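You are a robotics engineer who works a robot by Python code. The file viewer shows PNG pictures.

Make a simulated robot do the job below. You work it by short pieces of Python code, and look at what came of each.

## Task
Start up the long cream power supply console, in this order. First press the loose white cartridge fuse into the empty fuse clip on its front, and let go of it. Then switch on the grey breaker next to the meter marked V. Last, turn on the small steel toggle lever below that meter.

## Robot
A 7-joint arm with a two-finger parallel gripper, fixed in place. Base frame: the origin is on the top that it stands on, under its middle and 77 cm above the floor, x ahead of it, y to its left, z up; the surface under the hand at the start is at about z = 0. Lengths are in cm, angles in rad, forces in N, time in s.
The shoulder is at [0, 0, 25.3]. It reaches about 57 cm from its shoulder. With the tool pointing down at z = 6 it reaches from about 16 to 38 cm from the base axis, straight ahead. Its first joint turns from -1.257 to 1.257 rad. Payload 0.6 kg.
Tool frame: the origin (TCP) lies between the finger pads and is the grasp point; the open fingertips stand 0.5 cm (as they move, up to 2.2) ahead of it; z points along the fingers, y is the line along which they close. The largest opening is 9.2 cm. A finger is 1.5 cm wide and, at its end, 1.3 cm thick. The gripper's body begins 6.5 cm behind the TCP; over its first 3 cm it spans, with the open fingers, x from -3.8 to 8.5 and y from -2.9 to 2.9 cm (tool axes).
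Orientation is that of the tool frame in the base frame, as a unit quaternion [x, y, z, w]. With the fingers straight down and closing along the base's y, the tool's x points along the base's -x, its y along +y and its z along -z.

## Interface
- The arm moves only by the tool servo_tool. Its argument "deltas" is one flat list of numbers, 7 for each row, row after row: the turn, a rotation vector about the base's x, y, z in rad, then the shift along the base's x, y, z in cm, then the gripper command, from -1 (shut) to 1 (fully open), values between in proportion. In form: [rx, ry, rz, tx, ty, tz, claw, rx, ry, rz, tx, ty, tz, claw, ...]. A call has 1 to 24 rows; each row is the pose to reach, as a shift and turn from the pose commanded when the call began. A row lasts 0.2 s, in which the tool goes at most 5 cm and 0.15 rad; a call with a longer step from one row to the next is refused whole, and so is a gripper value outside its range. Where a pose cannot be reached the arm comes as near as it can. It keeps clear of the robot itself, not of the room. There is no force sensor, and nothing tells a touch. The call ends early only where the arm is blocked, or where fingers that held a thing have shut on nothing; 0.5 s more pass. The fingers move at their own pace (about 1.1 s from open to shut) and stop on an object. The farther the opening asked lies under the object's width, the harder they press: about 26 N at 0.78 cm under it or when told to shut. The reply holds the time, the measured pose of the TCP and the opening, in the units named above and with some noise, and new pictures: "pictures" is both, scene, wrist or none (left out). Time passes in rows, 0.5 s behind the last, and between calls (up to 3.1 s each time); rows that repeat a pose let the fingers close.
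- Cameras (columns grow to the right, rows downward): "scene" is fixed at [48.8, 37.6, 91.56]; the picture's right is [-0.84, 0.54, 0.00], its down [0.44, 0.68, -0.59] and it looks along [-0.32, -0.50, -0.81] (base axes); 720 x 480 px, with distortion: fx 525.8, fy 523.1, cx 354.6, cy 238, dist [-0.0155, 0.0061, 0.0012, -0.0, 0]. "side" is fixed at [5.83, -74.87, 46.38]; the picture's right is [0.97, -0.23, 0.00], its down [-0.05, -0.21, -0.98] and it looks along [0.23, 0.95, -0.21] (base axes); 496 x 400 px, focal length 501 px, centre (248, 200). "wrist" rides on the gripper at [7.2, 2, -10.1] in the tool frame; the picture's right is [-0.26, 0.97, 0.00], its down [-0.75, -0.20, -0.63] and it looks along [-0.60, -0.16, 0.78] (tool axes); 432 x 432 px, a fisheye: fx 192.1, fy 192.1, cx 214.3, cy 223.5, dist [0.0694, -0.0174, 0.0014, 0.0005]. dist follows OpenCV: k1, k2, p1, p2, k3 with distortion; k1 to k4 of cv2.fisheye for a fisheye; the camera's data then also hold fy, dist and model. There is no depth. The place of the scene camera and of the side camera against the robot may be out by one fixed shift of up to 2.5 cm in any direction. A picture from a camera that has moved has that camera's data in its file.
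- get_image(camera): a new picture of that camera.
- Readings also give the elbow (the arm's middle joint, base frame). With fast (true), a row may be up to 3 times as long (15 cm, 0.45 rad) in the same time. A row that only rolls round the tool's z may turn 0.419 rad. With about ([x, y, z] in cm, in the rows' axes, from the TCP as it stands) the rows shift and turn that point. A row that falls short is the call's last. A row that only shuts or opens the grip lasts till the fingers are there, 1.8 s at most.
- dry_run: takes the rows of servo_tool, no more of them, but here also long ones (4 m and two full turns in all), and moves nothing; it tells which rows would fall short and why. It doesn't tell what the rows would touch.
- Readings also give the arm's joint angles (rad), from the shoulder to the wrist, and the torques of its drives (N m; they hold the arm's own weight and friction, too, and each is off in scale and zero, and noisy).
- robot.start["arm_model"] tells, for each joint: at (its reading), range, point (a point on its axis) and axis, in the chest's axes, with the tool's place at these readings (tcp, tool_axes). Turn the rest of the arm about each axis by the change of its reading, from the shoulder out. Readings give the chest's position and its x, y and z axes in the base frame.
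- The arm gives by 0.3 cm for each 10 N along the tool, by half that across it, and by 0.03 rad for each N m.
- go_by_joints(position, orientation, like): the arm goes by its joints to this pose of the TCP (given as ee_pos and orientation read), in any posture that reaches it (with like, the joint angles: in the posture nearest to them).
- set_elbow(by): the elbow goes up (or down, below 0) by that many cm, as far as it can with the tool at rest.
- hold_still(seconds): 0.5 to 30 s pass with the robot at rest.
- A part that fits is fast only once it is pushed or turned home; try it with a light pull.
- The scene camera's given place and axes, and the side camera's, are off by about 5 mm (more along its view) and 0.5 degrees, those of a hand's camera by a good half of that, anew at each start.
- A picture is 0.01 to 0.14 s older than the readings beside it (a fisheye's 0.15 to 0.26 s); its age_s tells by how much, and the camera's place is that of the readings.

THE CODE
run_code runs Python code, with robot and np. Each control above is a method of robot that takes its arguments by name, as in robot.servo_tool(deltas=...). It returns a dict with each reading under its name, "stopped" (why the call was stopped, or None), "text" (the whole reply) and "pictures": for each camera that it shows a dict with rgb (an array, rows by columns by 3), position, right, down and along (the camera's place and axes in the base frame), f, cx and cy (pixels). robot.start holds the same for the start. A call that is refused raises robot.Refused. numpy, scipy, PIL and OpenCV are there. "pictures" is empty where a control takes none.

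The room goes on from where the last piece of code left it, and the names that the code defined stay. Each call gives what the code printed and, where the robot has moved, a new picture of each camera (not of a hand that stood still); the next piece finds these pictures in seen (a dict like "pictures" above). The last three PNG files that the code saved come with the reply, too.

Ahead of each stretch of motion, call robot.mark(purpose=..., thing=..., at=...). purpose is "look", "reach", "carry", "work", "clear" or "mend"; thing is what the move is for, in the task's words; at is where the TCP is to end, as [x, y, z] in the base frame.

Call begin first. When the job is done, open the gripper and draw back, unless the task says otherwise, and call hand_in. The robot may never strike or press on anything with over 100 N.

Request:
begin()

```text
The code runs in /workdir/runs/start0.
t: 0.0
ee_pos: [22.99, -5.43, 31.09]
orientation: [0.0, 1.0, 0.0, 0.0]
opening: 9.2
joint angles: [0.202, 0.171, -0.031, 1.215, 0.03, 1.756, -0.262]
joint torques: [0.1, -3.1, -0.01, -1.98, -0.04, -0.02, 0.03]
elbow: [5.08, -1.08, 43.54]
chest position: [0.12, -0.02, 25.23]
chest axes: [[1.0, 0.0, 0.0], [0.0, 1.0, 0.0], [0.0, 0.0, 1.0]]
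at 0 s; pictures: scene, wrist, side
```

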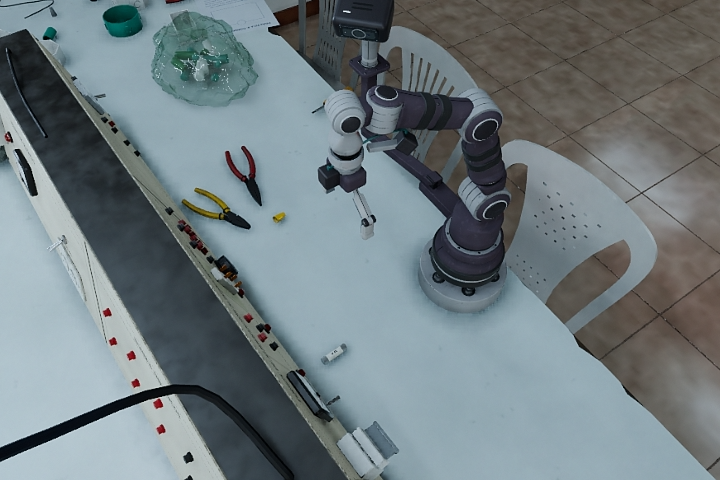

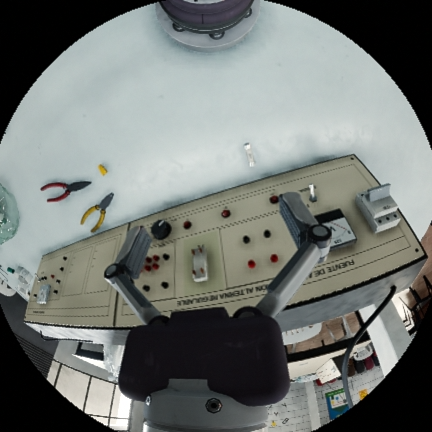

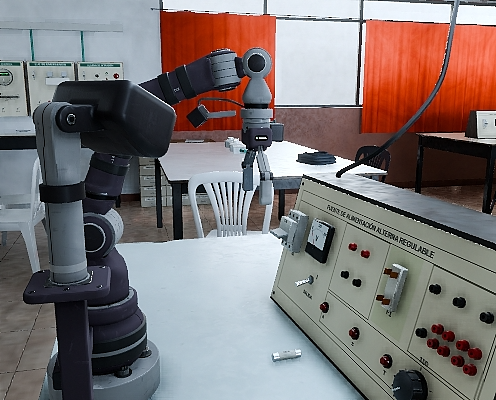

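```python
from PIL import Image
import cv2
print(robot.start.keys())
print(robot.start['arm_model'])
for k,p in robot.start['pictures'].items():
    print(k,{a:b for a,b in p.items() if a!='rgb'})
def crop(p,box,s,name):
    im=Image.fromarray(p['rgb'] if isinstance(p,dict) else p).crop(box)
    im=im.resize((int(im.width*s),int(im.height*s)),Image.BICUBIC); im.save(name)
P0=robot.start['pictures']
crop(P0['side'],(250,170,496,400),5,'a.png')
crop(P0['scene'],(180,230,420,480),4,'b.png')
crop(P0['wrist'],(170,120,432,320),5,'c.png')
```

```text
dict_keys(['stopped', 'text', 't', 'ee_pos', 'orientation', 'opening', 'joint angles', 'joint torques', 'elbow', 'chest position', 'chest axes', 'pictures', 'arm_model'])
{'at': [0.20176, 0.17157, -0.03124, 1.21457, 0.02897, 1.75563, -0.26128], 'range': [[-1.20428, 1.20428], [-1.46608, 2.05949], [-2.56563, 2.56563], [0.03491, 2.56563], [-1.46608, 1.46608], [-2.00713, 2.00713], [-3.00197, 3.00197]], 'point': [[0.0, 0.0, -10.3], [0.0, 0.0, 0.0], [0.95, -0.2, 5.62], [5.34, -1.17, 18.34], [18.61, -4.28, 23.19], [23.09, -5.48, 24.05], [23.09, -5.48, 18.25]], 'axis': [[0.0, 0.0, -1.0], [0.2004, 0.9797, 0.0], [0.1672, -0.0342, 0.9853], [0.2305, 0.9731, -0.0053], [0.1776, -0.0475, -0.983], [0.2581, 0.9661, 0.0], [0.0001, 0.0, -1.0]], 'slides': [False, False, False, False, False, False, False], 'tcp': [23.09, -5.48, 5.65], 'tool_axes': [[-1.0, -0.0001, -0.0001], [-0.0001, 1.0, 0.0], [0.0001, 0.0, -1.0]]}
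scene {'position': array([48.8 , 37.6 , 91.56]), 'right': array([-0.8398,  0.543 ,  0.    ]), 'down': array([ 0.4378,  0.6772, -0.5914]), 'along': array([-0.3211, -0.4966, -0.8064]), 'f': 525.8, 'cx': 354.6, 'cy': 238.0, 'fy': 523.1, 'dist': array([-0.0155,  0.0061,  0.0012, -0.    ,  0.    ]), 'model': 'radial', 'age_s': 0.024}
wrist {'position': array([15.9 , -3.6 , 41.09]), 'right': array([ 0.2612,  0.9653, -0.0013]), 'down': array([ 0.7535, -0.203 ,  0.6253]), 'along': array([ 0.6034, -0.1643, -0.7804]), 'f': 192.1, 'cx': 214.3, 'cy': 223.5, 'fy': 192.1, 'dist': array([ 0.0694, -0.0174,  0.0014,  0.0005]), 'model': 'fisheye', 'age_s': 0.199}
side {'position': array([  5.83, -74.87,  46.38]), 'right': array([ 0.9728, -0.2315,  0.    ]), 'down': array([-0.0489, -0.2054, -0.9775]), 'along': array([ 0.2263,  0.9509, -0.2111]), 'f': 500.6, 'cx': 248.0, 'cy': 200.0, 'age_s': 0.033}
at 0 s; pictures: a.png, b.png, c.png
```

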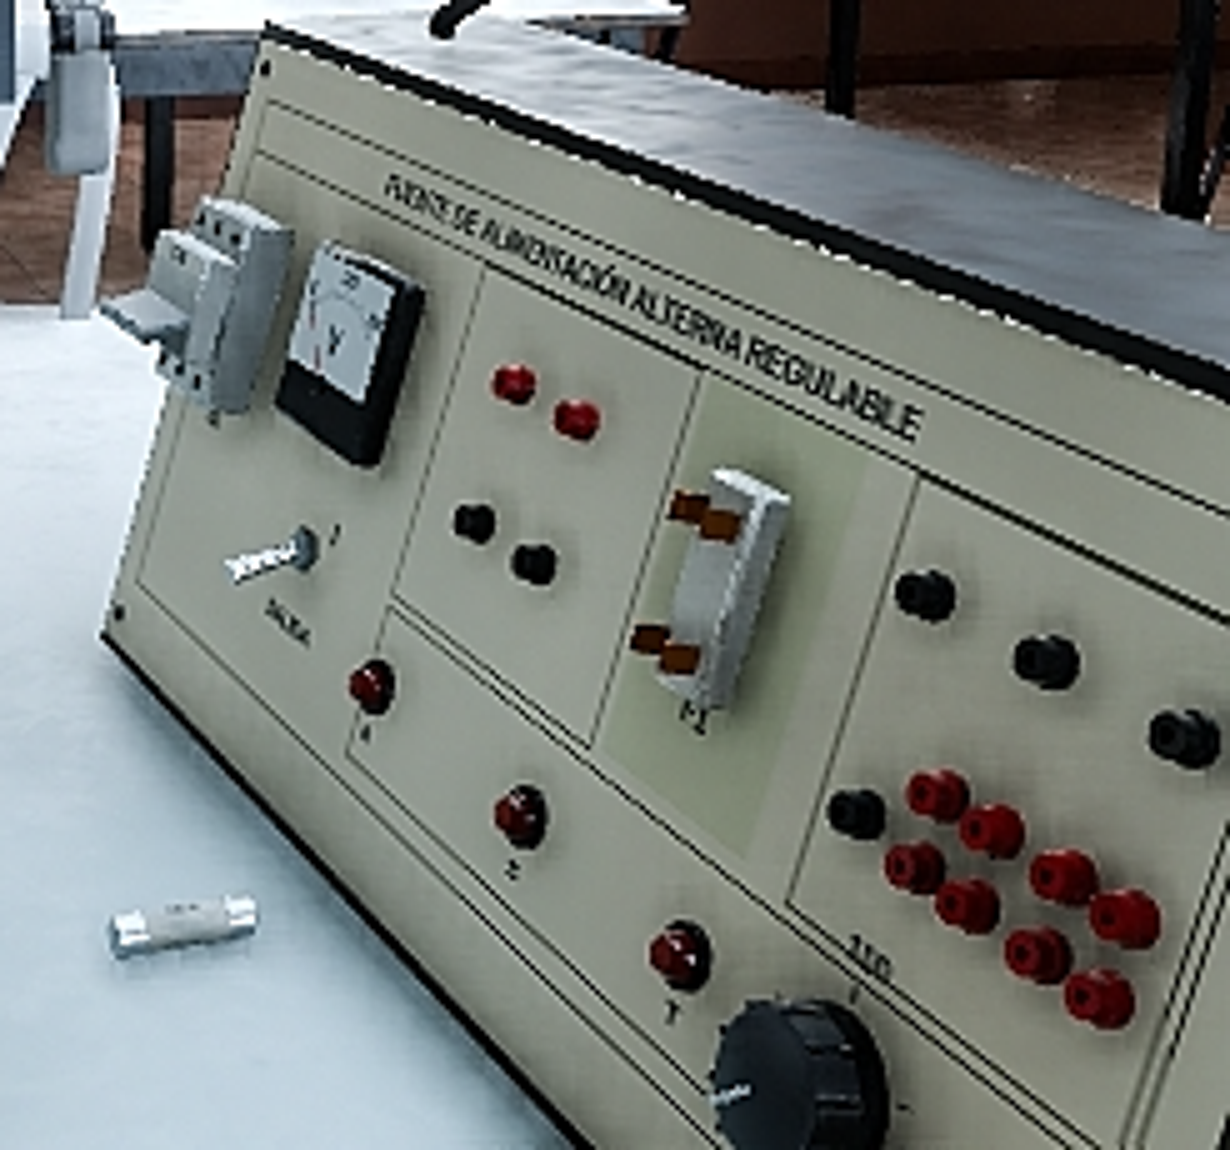

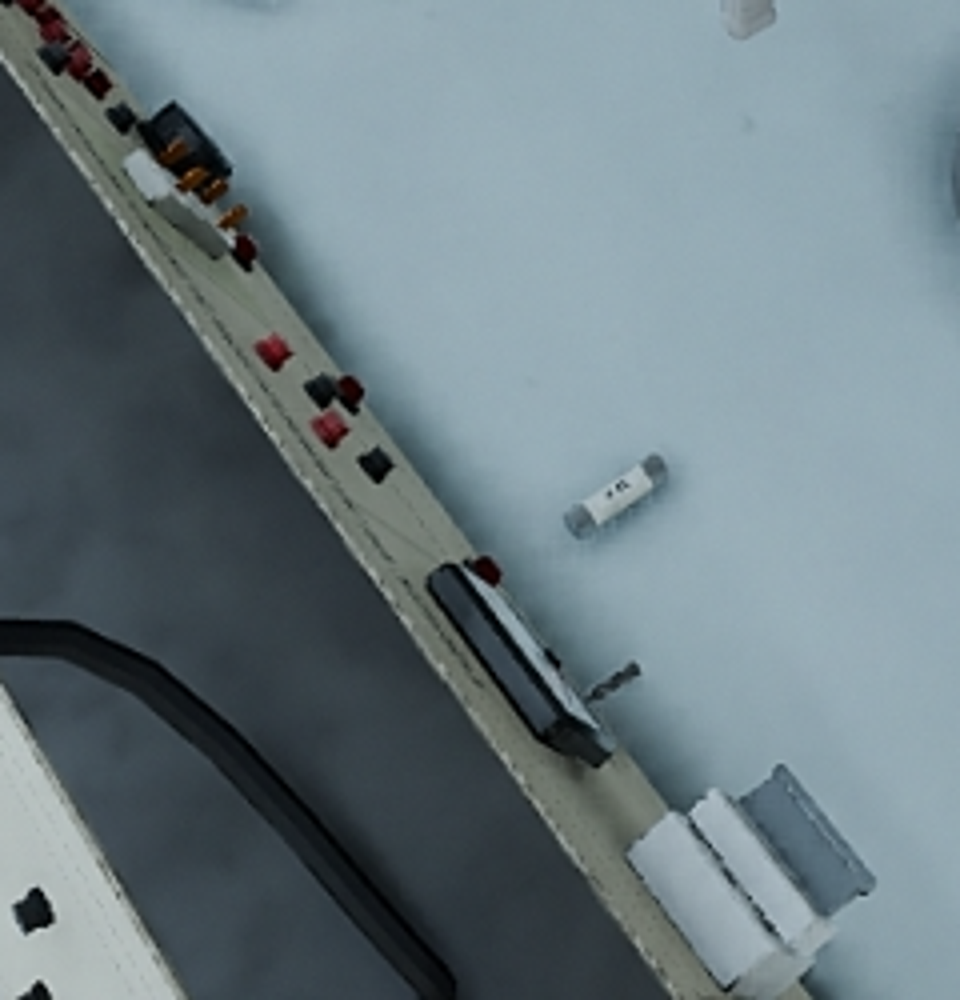

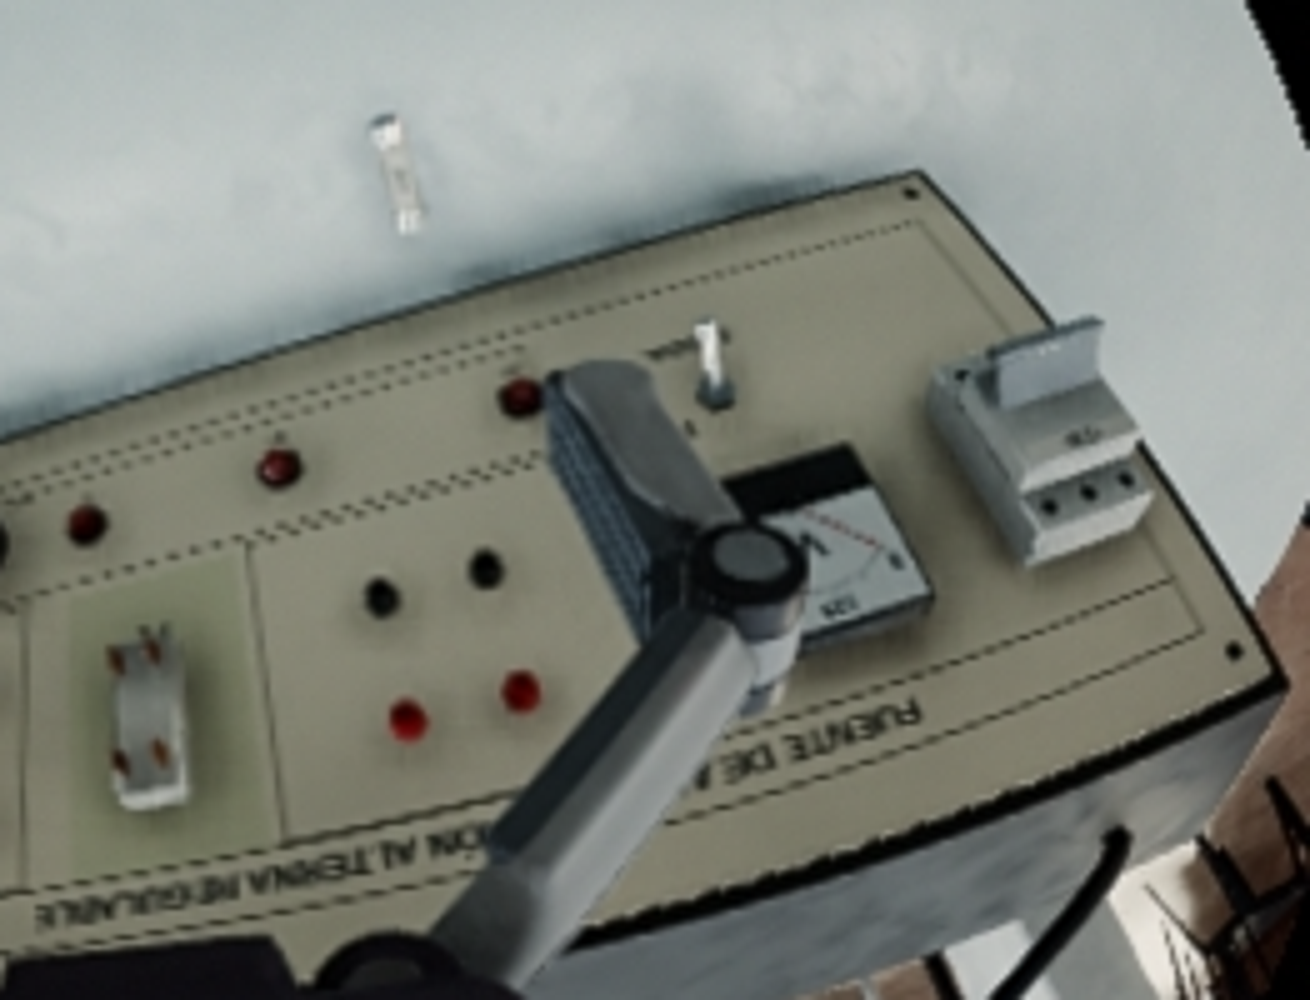

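```python
from scipy.spatial.transform import Rotation as Rot
from scipy.optimize import least_squares
np.set_printoptions(precision=3,suppress=True)
def Rcam(p):
    M=np.array([p['right'],p['down'],p['along']]).T
    U,_,V=np.linalg.svd(M); return U@V
def proj(p,X,dp=np.zeros(3),dr=np.zeros(3)):
    X=np.atleast_2d(X).astype(float)
    R=Rot.from_rotvec(dr).as_matrix()@Rcam(p)
    c=(X-(p['position']+dp))@R
    fx=p['f'];fy=p.get('fy',fx)
    if p.get('model')=='fisheye':
        r=np.hypot(c[:,0],c[:,1]);th=np.arctan2(r,c[:,2]);k=p['dist']
        td=th*(1+k[0]*th**2+k[1]*th**4+k[2]*th**6+k[3]*th**8)
        x=c[:,0]/np.maximum(r,1e-9)*td;y=c[:,1]/np.maximum(r,1e-9)*td
    else:
        x=c[:,0]/c[:,2];y=c[:,1]/c[:,2]
        if 'dist' in p:
            k1,k2,p1,p2,k3=p['dist'];r2=x*x+y*y;g=1+k1*r2+k2*r2**2+k3*r2**3
            x,y=x*g+2*p1*x*y+p2*(r2+2*x*x),y*g+p1*(r2+2*y*y)+2*p2*x*y
    return np.c_[fx*x+p['cx'],fy*y+p['cy']]
def ray(p,uv,dr=np.zeros(3)):
    fx=p['f'];fy=p.get('fy',fx)
    K=np.array([[fx,0,p['cx']],[0,fy,p['cy']],[0,0,1]])
    if p.get('model')=='fisheye':
        x=(uv[0]-p['cx'])/fx;y=(uv[1]-p['cy'])/fy;td=np.hypot(x,y);k=p['dist'];th=td
        for _ in range(30): th=td/(1+k[0]*th**2+k[1]*th**4+k[2]*th**6+k[3]*th**8)
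        c=np.array([x/td*np.sin(th),y/td*np.sin(th),np.cos(th)])
    else:
        n=cv2.undistortPoints(np.array([[uv]],float),K,np.array(p.get('dist',np.zeros(5)))).ravel()
        c=np.r_[n,1];c/=np.linalg.norm(c)
    return Rot.from_rotvec(dr).as_matrix()@Rcam(p)@c
def tri(obs):
    A=np.zeros((3,3));b=np.zeros(3)
    for p,uv in obs:
        d=ray(p,uv);M=np.eye(3)-np.outer(d,d);A+=M;b+=M@p['position']
    X=np.linalg.solve(A,b)
    return X,[np.round(proj(p,X)[0]-uv,1) for p,uv in obs]
def un(box,s): return lambda u,v: np.array([box[0]+(u+.5)/s-.5,box[1]+(v+.5)/s-.5])
a=un((250,170),5);b=un((180,230),4);c=un((170,120),5)
C={
'fuse_near':dict(side=a(118,937),scene=b(660,466),wrist=c(383,122)),
'fuse_far':dict(side=a(252,914),scene=b(572,526),wrist=c(411,228)),
'redL':dict(side=a(513,384),scene=b(330,428),wrist=c(521,691)),
'redR':dict(side=a(576,420),scene=b(273,351),wrist=c(408,720)),
'blkL':dict(side=a(474,523),scene=b(376,464),wrist=c(486,569)),
'blkR':dict(side=a(533,564),scene=b(320,389),wrist=c(381,597)),
'lampR':dict(side=a(372,687),scene=b(487,570),wrist=c(521,397)),
'lampS':dict(side=a(520,817),scene=b(350,390),wrist=c(279,467)),
'lampT':dict(side=a(680,957),scene=b(245,250),wrist=c(87,524)),
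'togtip':dict(side=a(230,571),scene=b(637,668),wrist=c(706,324)),
'togbase':dict(side=a(302,549),wrist=c(715,392)),
'brkTipL':dict(side=a(102,308),scene=b(873,884),wrist=c(1100,320)),
'brkTipR':dict(side=a(143,337),scene=b(781,768),wrist=c(997,350)),
'cornBL':dict(side=a(102,636),wrist=c(921,170)),
'cornTL':dict(side=a(268,22),wrist=c(1287,685)),
'scrBL':dict(side=a(119,612),wrist=c(910,192)),
'scrTL':dict(side=a(265,68),wrist=c(1234,651)),
'jawTL':dict(side=a(688,506),scene=b(192,180),wrist=c(160,752)),
'jawTR':dict(side=a(720,525),scene=b(173,153),wrist=c(121,763)),
'jawBL':dict(side=a(650,639),scene=b(233,216),wrist=c(152,649)),
'jawBR':dict(side=a(680,659),scene=b(214,190),wrist=c(116,659)),
}
for k,o in C.items(): print(k,*tri([(P0[n],uv) for n,uv in o.items()]))
names=list(C)
def res(x):
    sh=x[:3];D={'scene':(sh+x[3:6],x[6:9]),'side':(sh+x[9:12],x[12:15]),'wrist':(x[15:18],x[18:21])}
    r=[sh/1.5,x[3:6]/.4,x[6:9]/.006,x[9:12]/.4,x[12:15]/.006,x[15:18]/.2,x[18:21]/.004]
    X=x[21:].reshape(-1,3)
    for i,k in enumerate(names):
        for n,uv in C[k].items(): r.append((proj(P0[n],X[i],*D[n])[0]-uv)/.5)
    return np.concatenate(r)
x0=np.r_[np.zeros(21),np.concatenate([tri([(P0[n],uv) for n,uv in C[k].items()])[0] for k in names])]
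s=least_squares(res,x0);print(s.cost,s.x[:21].reshape(-1,3))
for k,X in zip(names,s.x[21:].reshape(-1,3)):print(k,X)
```

```text
fuse_near [28.09   0.921  1.098] [array([-1.5,  2.5]), array([-3.6, -3.3]), array([ 4.5, -0.7])]
fuse_far [33.083  1.242  1.145] [array([-1.5,  2.5]), array([-3.9, -3.4]), array([ 4.3, -0.7])]
redL [41.919  0.583 20.181] [array([-0.9,  2.5]), array([-3.8, -4. ]), array([ 4.6, -0.8])]
redR [42.237 -3.448 20.206] [array([-1.1,  2.4]), array([-3.4, -4. ]), array([ 4.2, -0.7])]
blkL [40.632  0.48  15.313] [array([-1. ,  2.5]), array([-3.7, -3.8]), array([ 4.4, -0.7])]
blkR [40.919 -3.576 15.38 ] [array([-0.9,  2.4]), array([-3. , -3.9]), array([ 4.1, -0.5])]
lampR [38.359  3.785  8.09 ] [array([-1.5,  2.2]), array([-4.4, -3.2]), array([ 4. , -0.9])]
lampS [39.202 -6.715  8.194] [array([-1.7,  2. ]), array([-3.6, -3.6]), array([ 3.8, -0.8])]
lampT [ 39.943 -15.642   8.256] [array([-2.4,  1.7]), array([-3.2, -3.5]), array([ 3.2, -0.8])]
togtip [35.606 11.281  9.787] [array([-0.7,  2.5]), array([-4.5, -3.1]), array([ 4.7, -1. ])]
togbase [38.034 10.094 11.303] [array([-0.9,  0.6]), array([0.1, 1.1])]
brkTipL [34.11  24.533 16.804] [array([-1.,  2.]), array([-4.8, -1.2]), array([ 3.7, -0.3])]
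brkTipR [34.469 19.553 16.873] [array([-0.9,  2.3]), array([-4.4, -1.7]), array([ 4.1, -0.2])]
cornBL [34.63  25.627  1.702] [array([-0.7,  0.3]), array([0. , 0.7])]
cornTL [42.264 26.942 28.686] [array([-0.6,  1.2]), array([0.5, 1.5])]
scrBL [34.805 23.705  3.583] [array([-0.8,  0.4]), array([0. , 0.9])]
scrTL [41.386 24.784 27.087] [array([-0.6,  1.1]), array([0.5, 1.5])]
jawTL [ 41.462 -12.094  20.414] [array([-1.6,  2.7]), array([-2.6, -4.3]), array([ 4.1, -0.3])]
jawTR [ 41.601 -13.645  20.452] [array([-1.8,  2.3]), array([-2.7, -4.1]), array([ 3.7, -0.5])]
jawBL [ 40.379 -12.241  16.429] [array([-1.8,  2.6]), array([-2.6, -4.1]), array([ 4. , -0.1])]
jawBR [ 40.508 -13.765  16.47 ] [array([-1.9,  2.4]), array([-2.4, -3.8]), array([ 3.6, -0.1])]
8.544635677970373 [[-0.154 -1.262 -0.428]
 [ 0.017 -0.071  0.016]
 [-0.005 -0.004  0.002]
 [-0.028 -0.019 -0.047]
 [ 0.002  0.001  0.002]
 [ 0.003  0.022  0.008]
 [ 0.001  0.001 -0.001]]
fuse_near [28.107  0.059  0.917]
fuse_far [33.1    0.39   0.974]
redL [41.944 -0.17  20.068]
redR [42.311 -4.192 20.053]
blkL [40.658 -0.303 15.181]
blkR [40.991 -4.353 15.203]
lampR [38.34   2.941  7.974]
lampS [39.285 -7.546  7.933]
lampT [ 40.092 -16.543   7.895]
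togtip [35.536 10.383  9.774]
togbase [38.452 10.51  10.366]
brkTipL [33.922 23.364 16.921]
brkTipR [34.317 18.48  16.956]
cornBL [35.01  26.566  0.461]
cornTL [42.636 27.491 28.237]
scrBL [35.191 24.582  2.393]
scrTL [41.786 25.371 26.584]
jawTL [ 41.631 -12.868  20.181]
jawTR [ 41.78  -14.442  20.197]
jawBL [ 40.537 -13.045  16.17 ]
jawBR [ 40.676 -14.589  16.196]
at 0 s; pictures: none, as the robot has not moved
```

```python
def grab(cam,n=6):
    ps=[robot.get_image(camera=cam) for _ in range(n)]
    p=dict(ps[-1]['pictures'][cam])
    p['rgb']=np.mean([q['pictures'][cam]['rgb'].astype(float) for q in ps],0).round().astype(np.uint8)
    for k in('position','right','down','along'): p[k]=np.mean([q['pictures'][cam][k] for q in ps],0)
    if 'ee_pos' in ps[-1]:
        p['ee']=np.mean([q['ee_pos'] for q in ps],0); p['q']=Rot.from_quat([q['orientation'] for q in ps]).mean().as_quat()
    return p,ps[-1]
A0={}
for cam in('scene','side','wrist'):
    A0[cam],r=grab(cam,3)
print(r['text'],r.keys())
print({a:b for a,b in A0['wrist'].items() if a!='rgb'})
crop(A0['side'],(170,40,320,220),6,'a.png')
crop(A0['scene'],(300,80,440,250),6,'b.png')
crop(A0['side'],(262,200,342,310),10,'c.png')
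```

```text
taken dict_keys(['stopped', 'text', 'taken', 'pictures'])
{'position': array([15.9 , -3.6 , 41.09]), 'right': array([ 0.261,  0.965, -0.001]), 'down': array([ 0.753, -0.203,  0.625]), 'along': array([ 0.603, -0.164, -0.78 ]), 'f': 192.1, 'cx': 214.3, 'cy': 223.5, 'fy': 192.1, 'dist': array([ 0.069, -0.017,  0.001,  0.001]), 'model': 'fisheye', 'age_s': 0.199}
at 0 s; pictures: a.png, b.png, c.png
```

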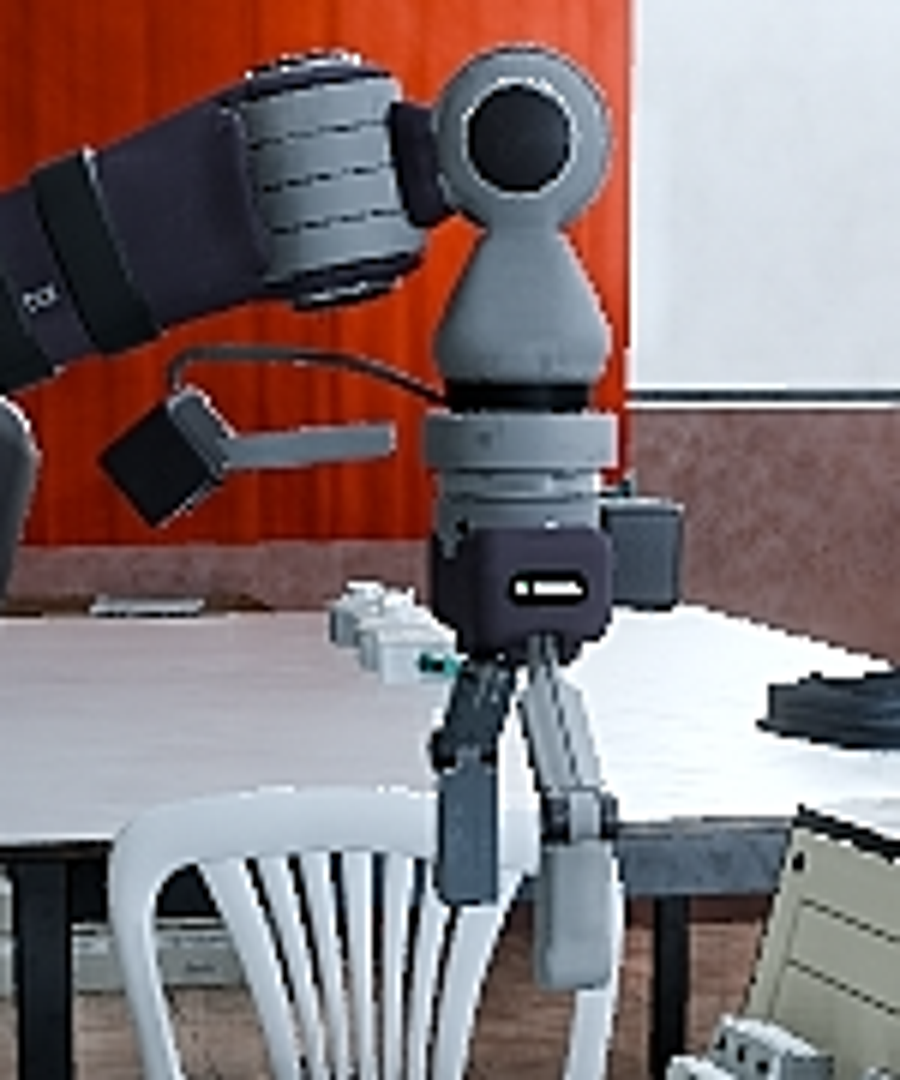

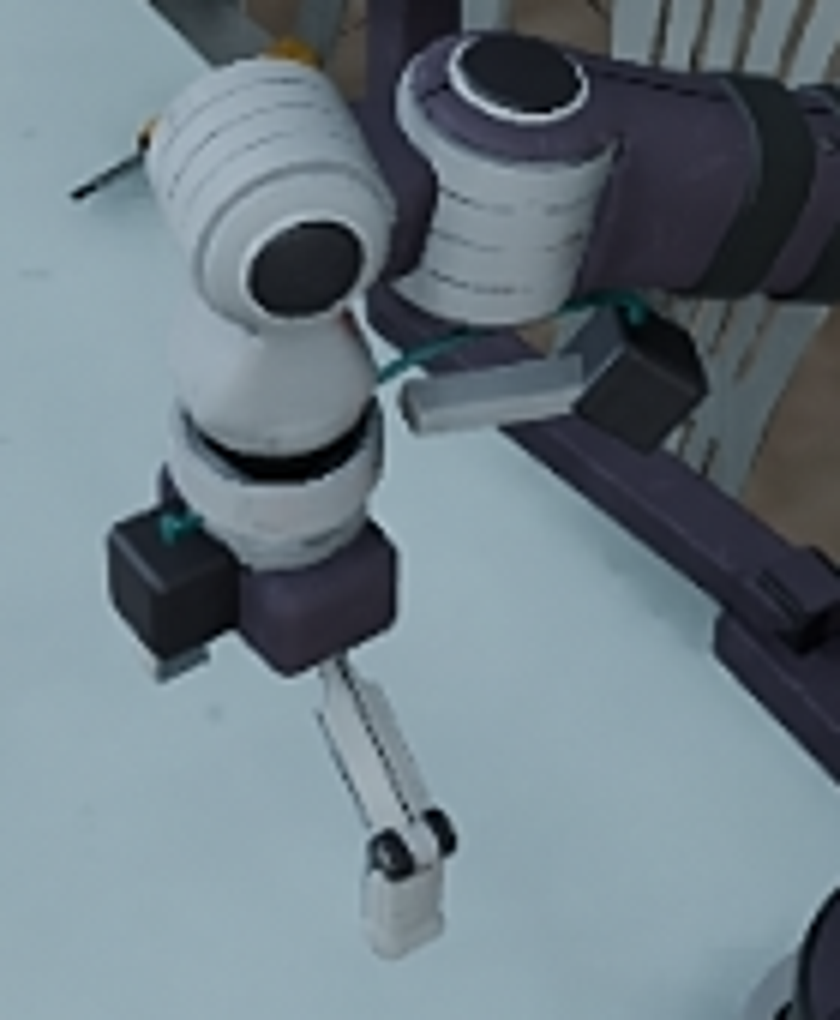

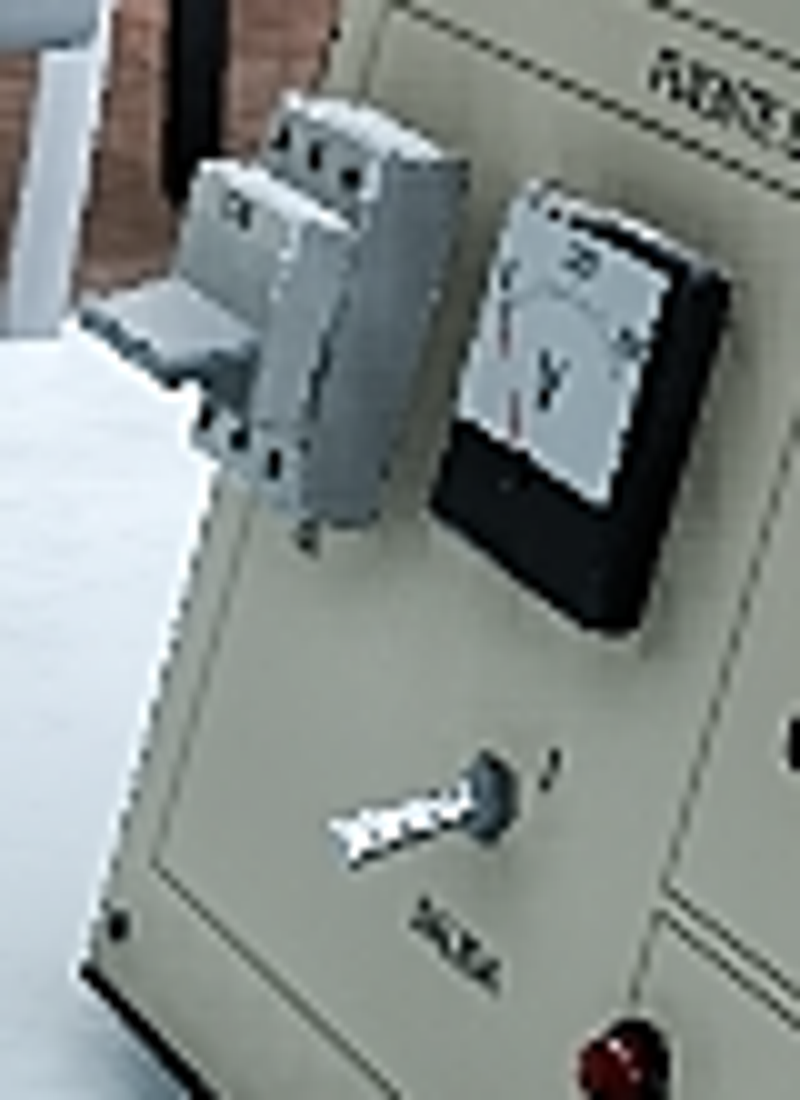

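```python
AM=robot.start['arm_model'];CH=np.array([0,0,25.3])
def fk(q):
    T=np.eye(4);pts=[]
    for i in range(7):
        ax=np.array(AM['axis'][i]);ax/=np.linalg.norm(ax);pt=np.array(AM['point'][i])
        pts.append((T@np.r_[pt,1])[:3]+CH)
        R=Rot.from_rotvec(ax*(q[i]-AM['at'][i])).as_matrix();M=np.eye(4);M[:3,:3]=R;M[:3,3]=pt-R@pt;T=T@M
    return (T@np.r_[AM['tcp'],1])[:3]+CH,T[:3,:3]@np.array(AM['tool_axes']).T,np.array(pts)
RD=Rot.from_quat([0,1,0,0])
def ori(yaw,pitch): # pitch: tool z below the horizontal, degrees
    return Rot.from_euler('z',yaw,degrees=True)*Rot.from_euler('y',-(90-pitch),degrees=True)*RD
cmd=dict(p=np.array(robot.start['ee_pos']),R=RD,g=1.0)
def rows(poses):
    out=[]
    for p,R,g in poses: out+=list((R*cmd['R'].inv()).as_rotvec())+list(np.array(p)-cmd['p'])+[g]
    return [float(v) for v in out]
print(ori(5,15).as_matrix())
plan=[([30.6,.2,9],ori(4,90),0),([30.6,.2,2.4],ori(4,90),0),([30.6,.2,8],ori(4,90),0),([34,-14.3,20],ori(5,15),0),([39.4,-13.9,18.7],ori(5,15),0),([32,-14.3,20],ori(5,15),0),
([28,20.5,16],ori(5,15),0),([33,20.9,15.5],ori(5,15),0),([34,20.9,21],ori(5,15),0),([29,20.9,21],ori(5,15),0),([30,10,9],ori(5,25),0),([34,10.4,9],ori(5,25),0),([35,10.4,13],ori(5,25),0)]
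r=robot.dry_run(deltas=rows(plan));print(r)
```

```text
[[-0.258 -0.087  0.962]
 [-0.023  0.996  0.084]
 [-0.966 -0.    -0.259]]
{'stopped': None, 'text': 'would fall short: row 7, 8, 9, 10, 11 (row 7: joint 4 at its end (1 is at the shoulder); short by 26.3 cm and 0.0 rad; another posture of the arm reaches the last pose)', 'would fall short': 'row 7, 8, 9, 10, 11 (row 7: joint 4 at its end (1 is at the shoulder); short by 26.3 cm and 0.0 rad; another posture of the arm reaches the last pose)', 'pictures': {}}
at 0 s; pictures: scene, wrist, side
```

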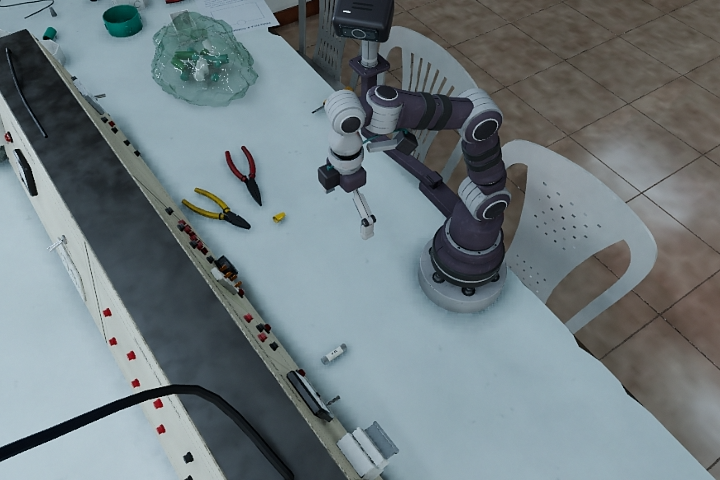

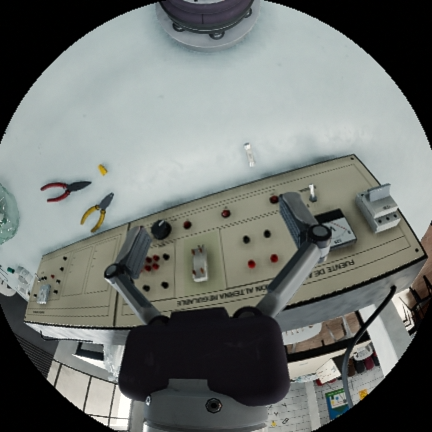

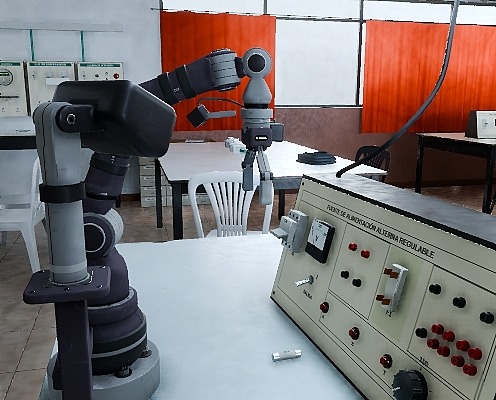

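```python
print('stand',tri([(P0['scene'],(363,15)),(P0['side'],(120,118))]))
def ik(p,R,q0,w=0.3):
    lo,hi=np.array(AM['range']).T
    def f(q):
        pp,RR,_=fk(q);return np.r_[pp-p,30*(Rot.from_matrix(RR)*R.inv()).as_rotvec(),w*(q-q0)]
    s=least_squares(f,np.clip(q0,lo+1e-3,hi-1e-3),bounds=(lo,hi));return s.x,np.linalg.norm(f(s.x)[:6])
G=lambda w:2*w/9.2-1
def ease(t): return t*t*(3-2*t)
def line(p,R=None,g=None,n=None,start=None,v=3.0,w=0.09):
    p0,R0,g0=start or (cmd['p'],cmd['R'],cmd['g'])
    p=np.array(p,float);R=R0 if R is None else R;g=g0 if g is None else g
    rv=(R*R0.inv()).as_rotvec()
    if n is None: n=int(max(2,np.ceil(np.linalg.norm(p-p0)/v),np.ceil(np.linalg.norm(rv)/w)))
    return [(p0+(p-p0)*s,Rot.from_rotvec(rv*s)*R0,g0+(g-g0)*s) for s in ease(np.arange(1,n+1)/n)]
LOG=[]
def go(poses):
    r=robot.servo_tool(deltas=rows(poses))
    cmd.update(p=np.array(poses[-1][0],float),R=poses[-1][1],g=poses[-1][2])
    LOG.append(r);print(r['text']);print('stopped',r['stopped'],'err',np.array(r['ee_pos'])-cmd['p'],(Rot.from_quat(r['orientation'])*cmd['R'].inv()).as_rotvec())
    return r
robot.mark(purpose='reach',thing='white cartridge fuse',at=[30.6,0.2,2.4])
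r=go(line([30.55,.2,7.0],ori(4,90),G(3.6),n=11))
```

```text
stand (array([  4.872, -28.332,  44.389]), [array([-1.7,  2.2]), array([-3.8, -3.2])])
t: 2.7
ee_pos: [30.56, 0.13, 6.93]
orientation: [-0.033, 0.999, -0.002, -0.002]
opening: 3.75
joint angles: [0.04, 0.815, 0.094, 1.52, 0.105, 0.81, -0.115]
joint torques: [0.01, -4.69, 0.34, -1.59, -0.07, -0.08, 0.06]
elbow: [15.65, -0.56, 36.6]
joints allow a turn about the tool's z of: [3.84, -3.665]
chest position: [0.12, -0.02, 25.23]
chest axes: [[1.0, 0.0, 0.0], [0.0, 1.0, 0.0], [0.0, 0.0, 1.0]]
stopped None err [ 0.01 -0.07 -0.07] [-0.004  0.004 -0.004]
at 3 s; pictures: scene, wrist, side
```

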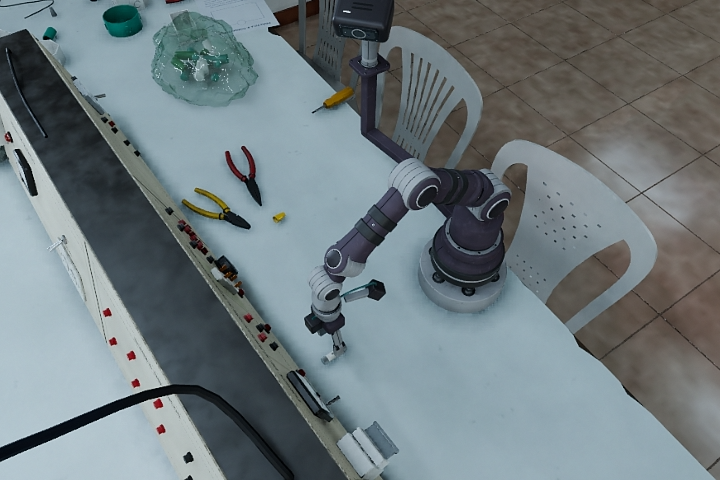

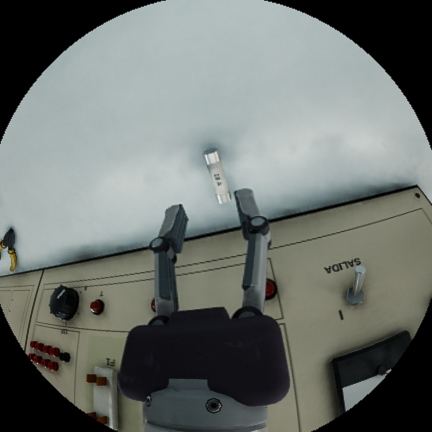

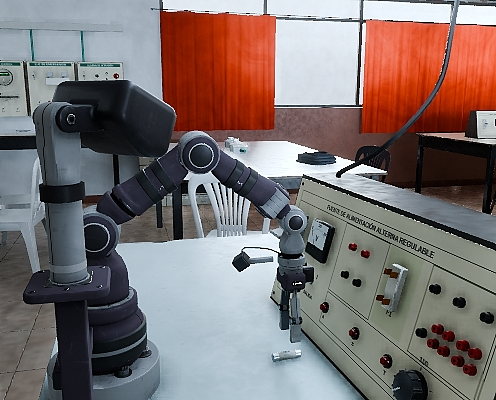

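```python
P1=dict(seen);r1=r
print({a:b for a,b in P1['wrist'].items() if a!='rgb'})
crop(P1['wrist'],(140,135,290,275),8,'a.png')
crop(P1['side'],(255,280,325,375),12,'b.png')
crop(P1['wrist'],(0,170,432,432),3,'c.png')
```

```text
{'position': array([23.36,  1.78, 16.84]), 'right': array([ 0.199,  0.98 , -0.005]), 'down': array([ 0.767, -0.153,  0.623]), 'along': array([ 0.61 , -0.128, -0.782]), 'f': 192.1, 'cx': 214.3, 'cy': 223.5, 'fy': 192.1, 'dist': array([ 0.069, -0.017,  0.001,  0.001]), 'model': 'fisheye', 'age_s': 0.204}
at 3 s; pictures: a.png, b.png, c.png
```

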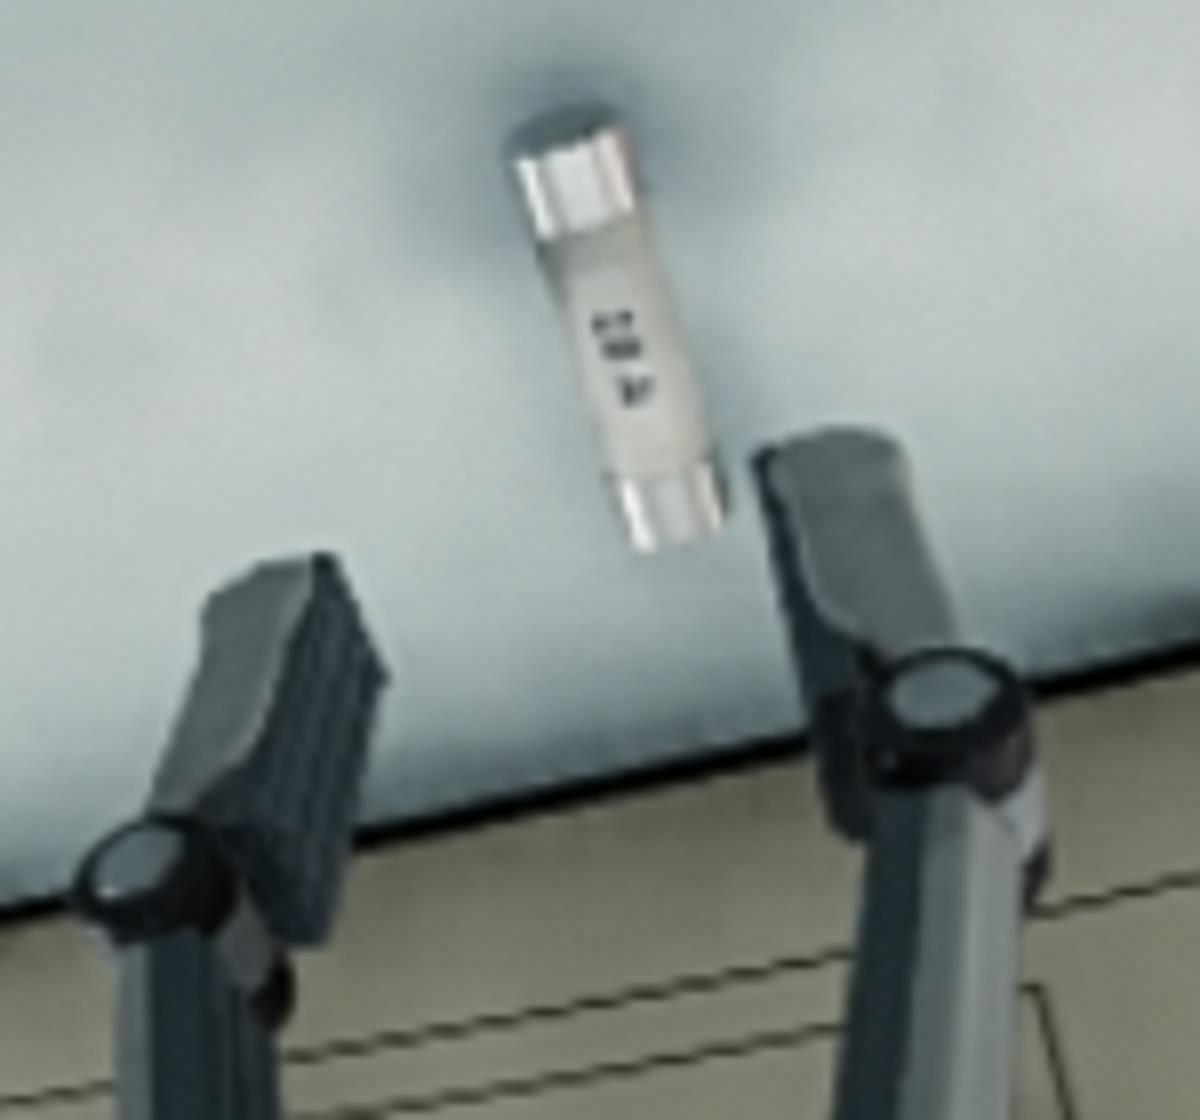

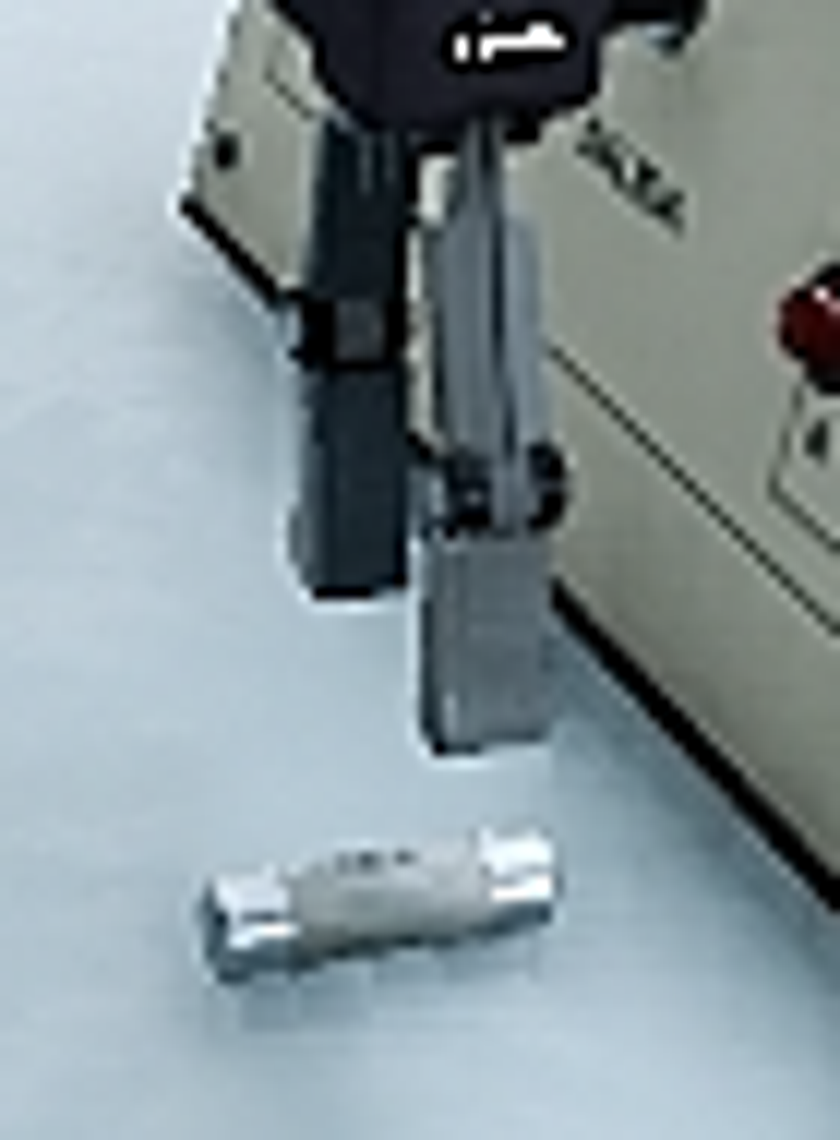

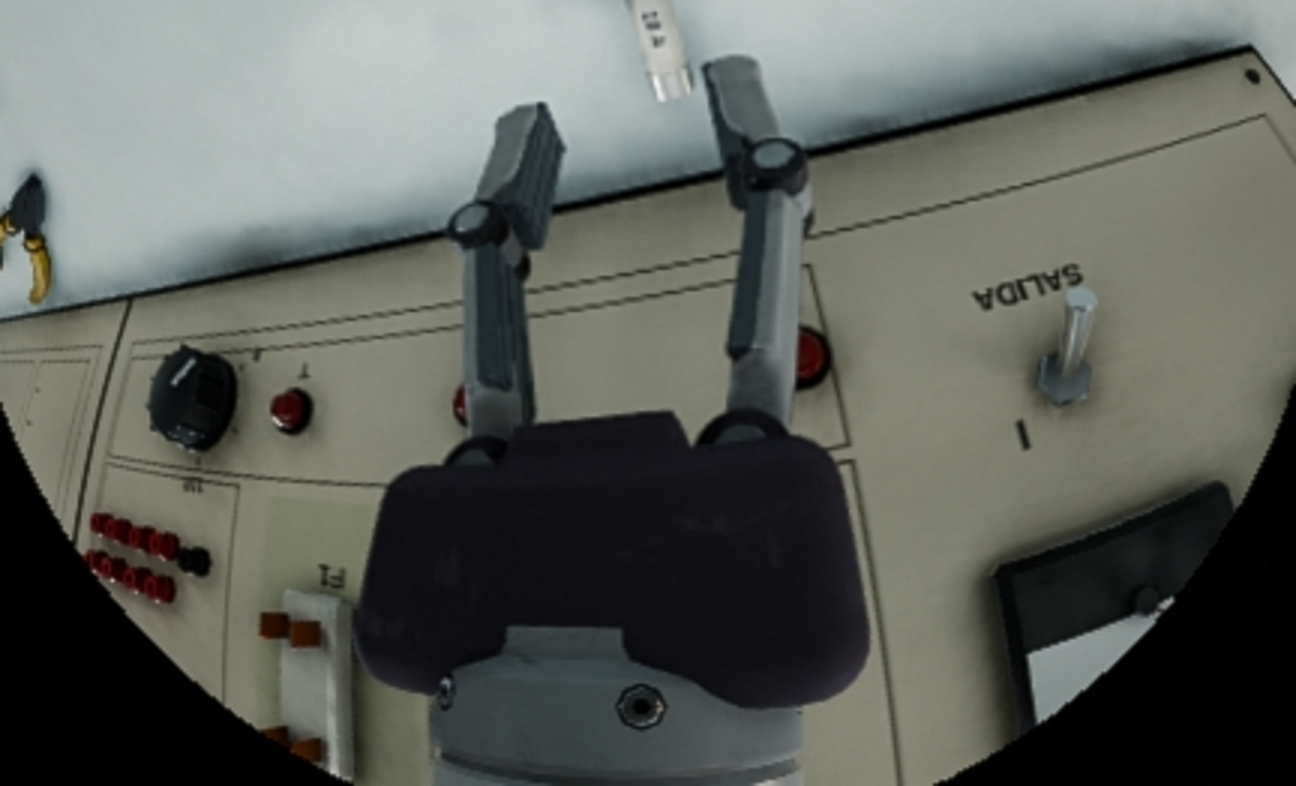

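```python
def toolcam(p,r):
    R=Rot.from_quat(r['orientation']).as_matrix();q=dict(p)
    q['position']=R.T@(p['position']-np.array(r['ee_pos']))
    for k in('right','down','along'):q[k]=R.T@p[k]
    return q
T1=toolcam(P1['wrist'],r1);T0=toolcam(P0['wrist'],robot.start)
print(T1['position'],T0['position'],Rcam(T1),Rcam(T0))
def hit(p,uv,n,d):
    v=ray(p,uv);n=np.array(n,float);return p['position']+v*(d-n@p['position'])/(n@v)
a=un((140,135),8)
for nm,uv,x in[('Lnear',(332,553),.7),('Lfar',(390,680),-.7),('Rnear',(750,455),.7),('Lh',(140,860),.9),('Rh',(942,695),.9)]:print(nm,hit(T1,a(*uv),[1,0,0],x))
for nm,uv,y in[('Lnear',(332,553),-1.85),('Lfar',(390,680),-1.85),('Lfarback',(328,942),-1.85)]:print(nm,hit(T1,a(*uv),[0,1,0],y))
for nm,uv,z in[('near',(566,128),.72),('nearL',(504,152),.72),('nearR',(630,120),.72),('farL',(632,548),.72),('farR',(731,520),.72),('fartop',(682,541),1.43),('neartop',(568,145),1.43),('c1',(590,229),1.43),('c2',(665,473),1.43)]:print(nm,hit(P1['wrist'],a(*uv),[0,0,1],z))
crop(P0['wrist'],(90,180,350,330),5,'a.png')
crop(P1['scene'],(300,305,370,375),14,'b.png')
crop(P0['scene'],(310,335,360,375),20,'c.png')
```

```text
[ 7.116  2.083 -9.889] [  7.09   1.83 -10.  ] [[-0.263 -0.753 -0.604]
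 [ 0.965 -0.206 -0.165]
 [-0.    -0.626  0.78 ]] [[-0.261 -0.753 -0.603]
 [ 0.965 -0.203 -0.164]
 [ 0.001 -0.625  0.78 ]]
Lnear [ 0.7   -2.095  1.434]
Lfar [-0.7   -2.044  1.335]
Rnear [0.7   1.655 1.408]
Lh [ 0.9   -2.911 -2.42 ]
Rh [ 0.9    2.619 -2.422]
Lnear [ 1.077 -1.85   0.77 ]
Lfar [-0.333 -1.85   0.809]
Lfarback [-0.061 -1.85  -2.563]
near [28.109  0.392  0.72 ]
nearL [28.236 -0.314  0.72 ]
nearR [28.156  1.075  0.72 ]
farL [33.479  0.078  0.72 ]
farR [33.313  1.346  0.72 ]
fartop [33.051  0.752  1.43 ]
neartop [28.082  0.435  1.43 ]
c1 [29.032  0.469  1.43 ]
c2 [32.102  0.716  1.43 ]
at 3 s; pictures: a.png, b.png, c.png
```

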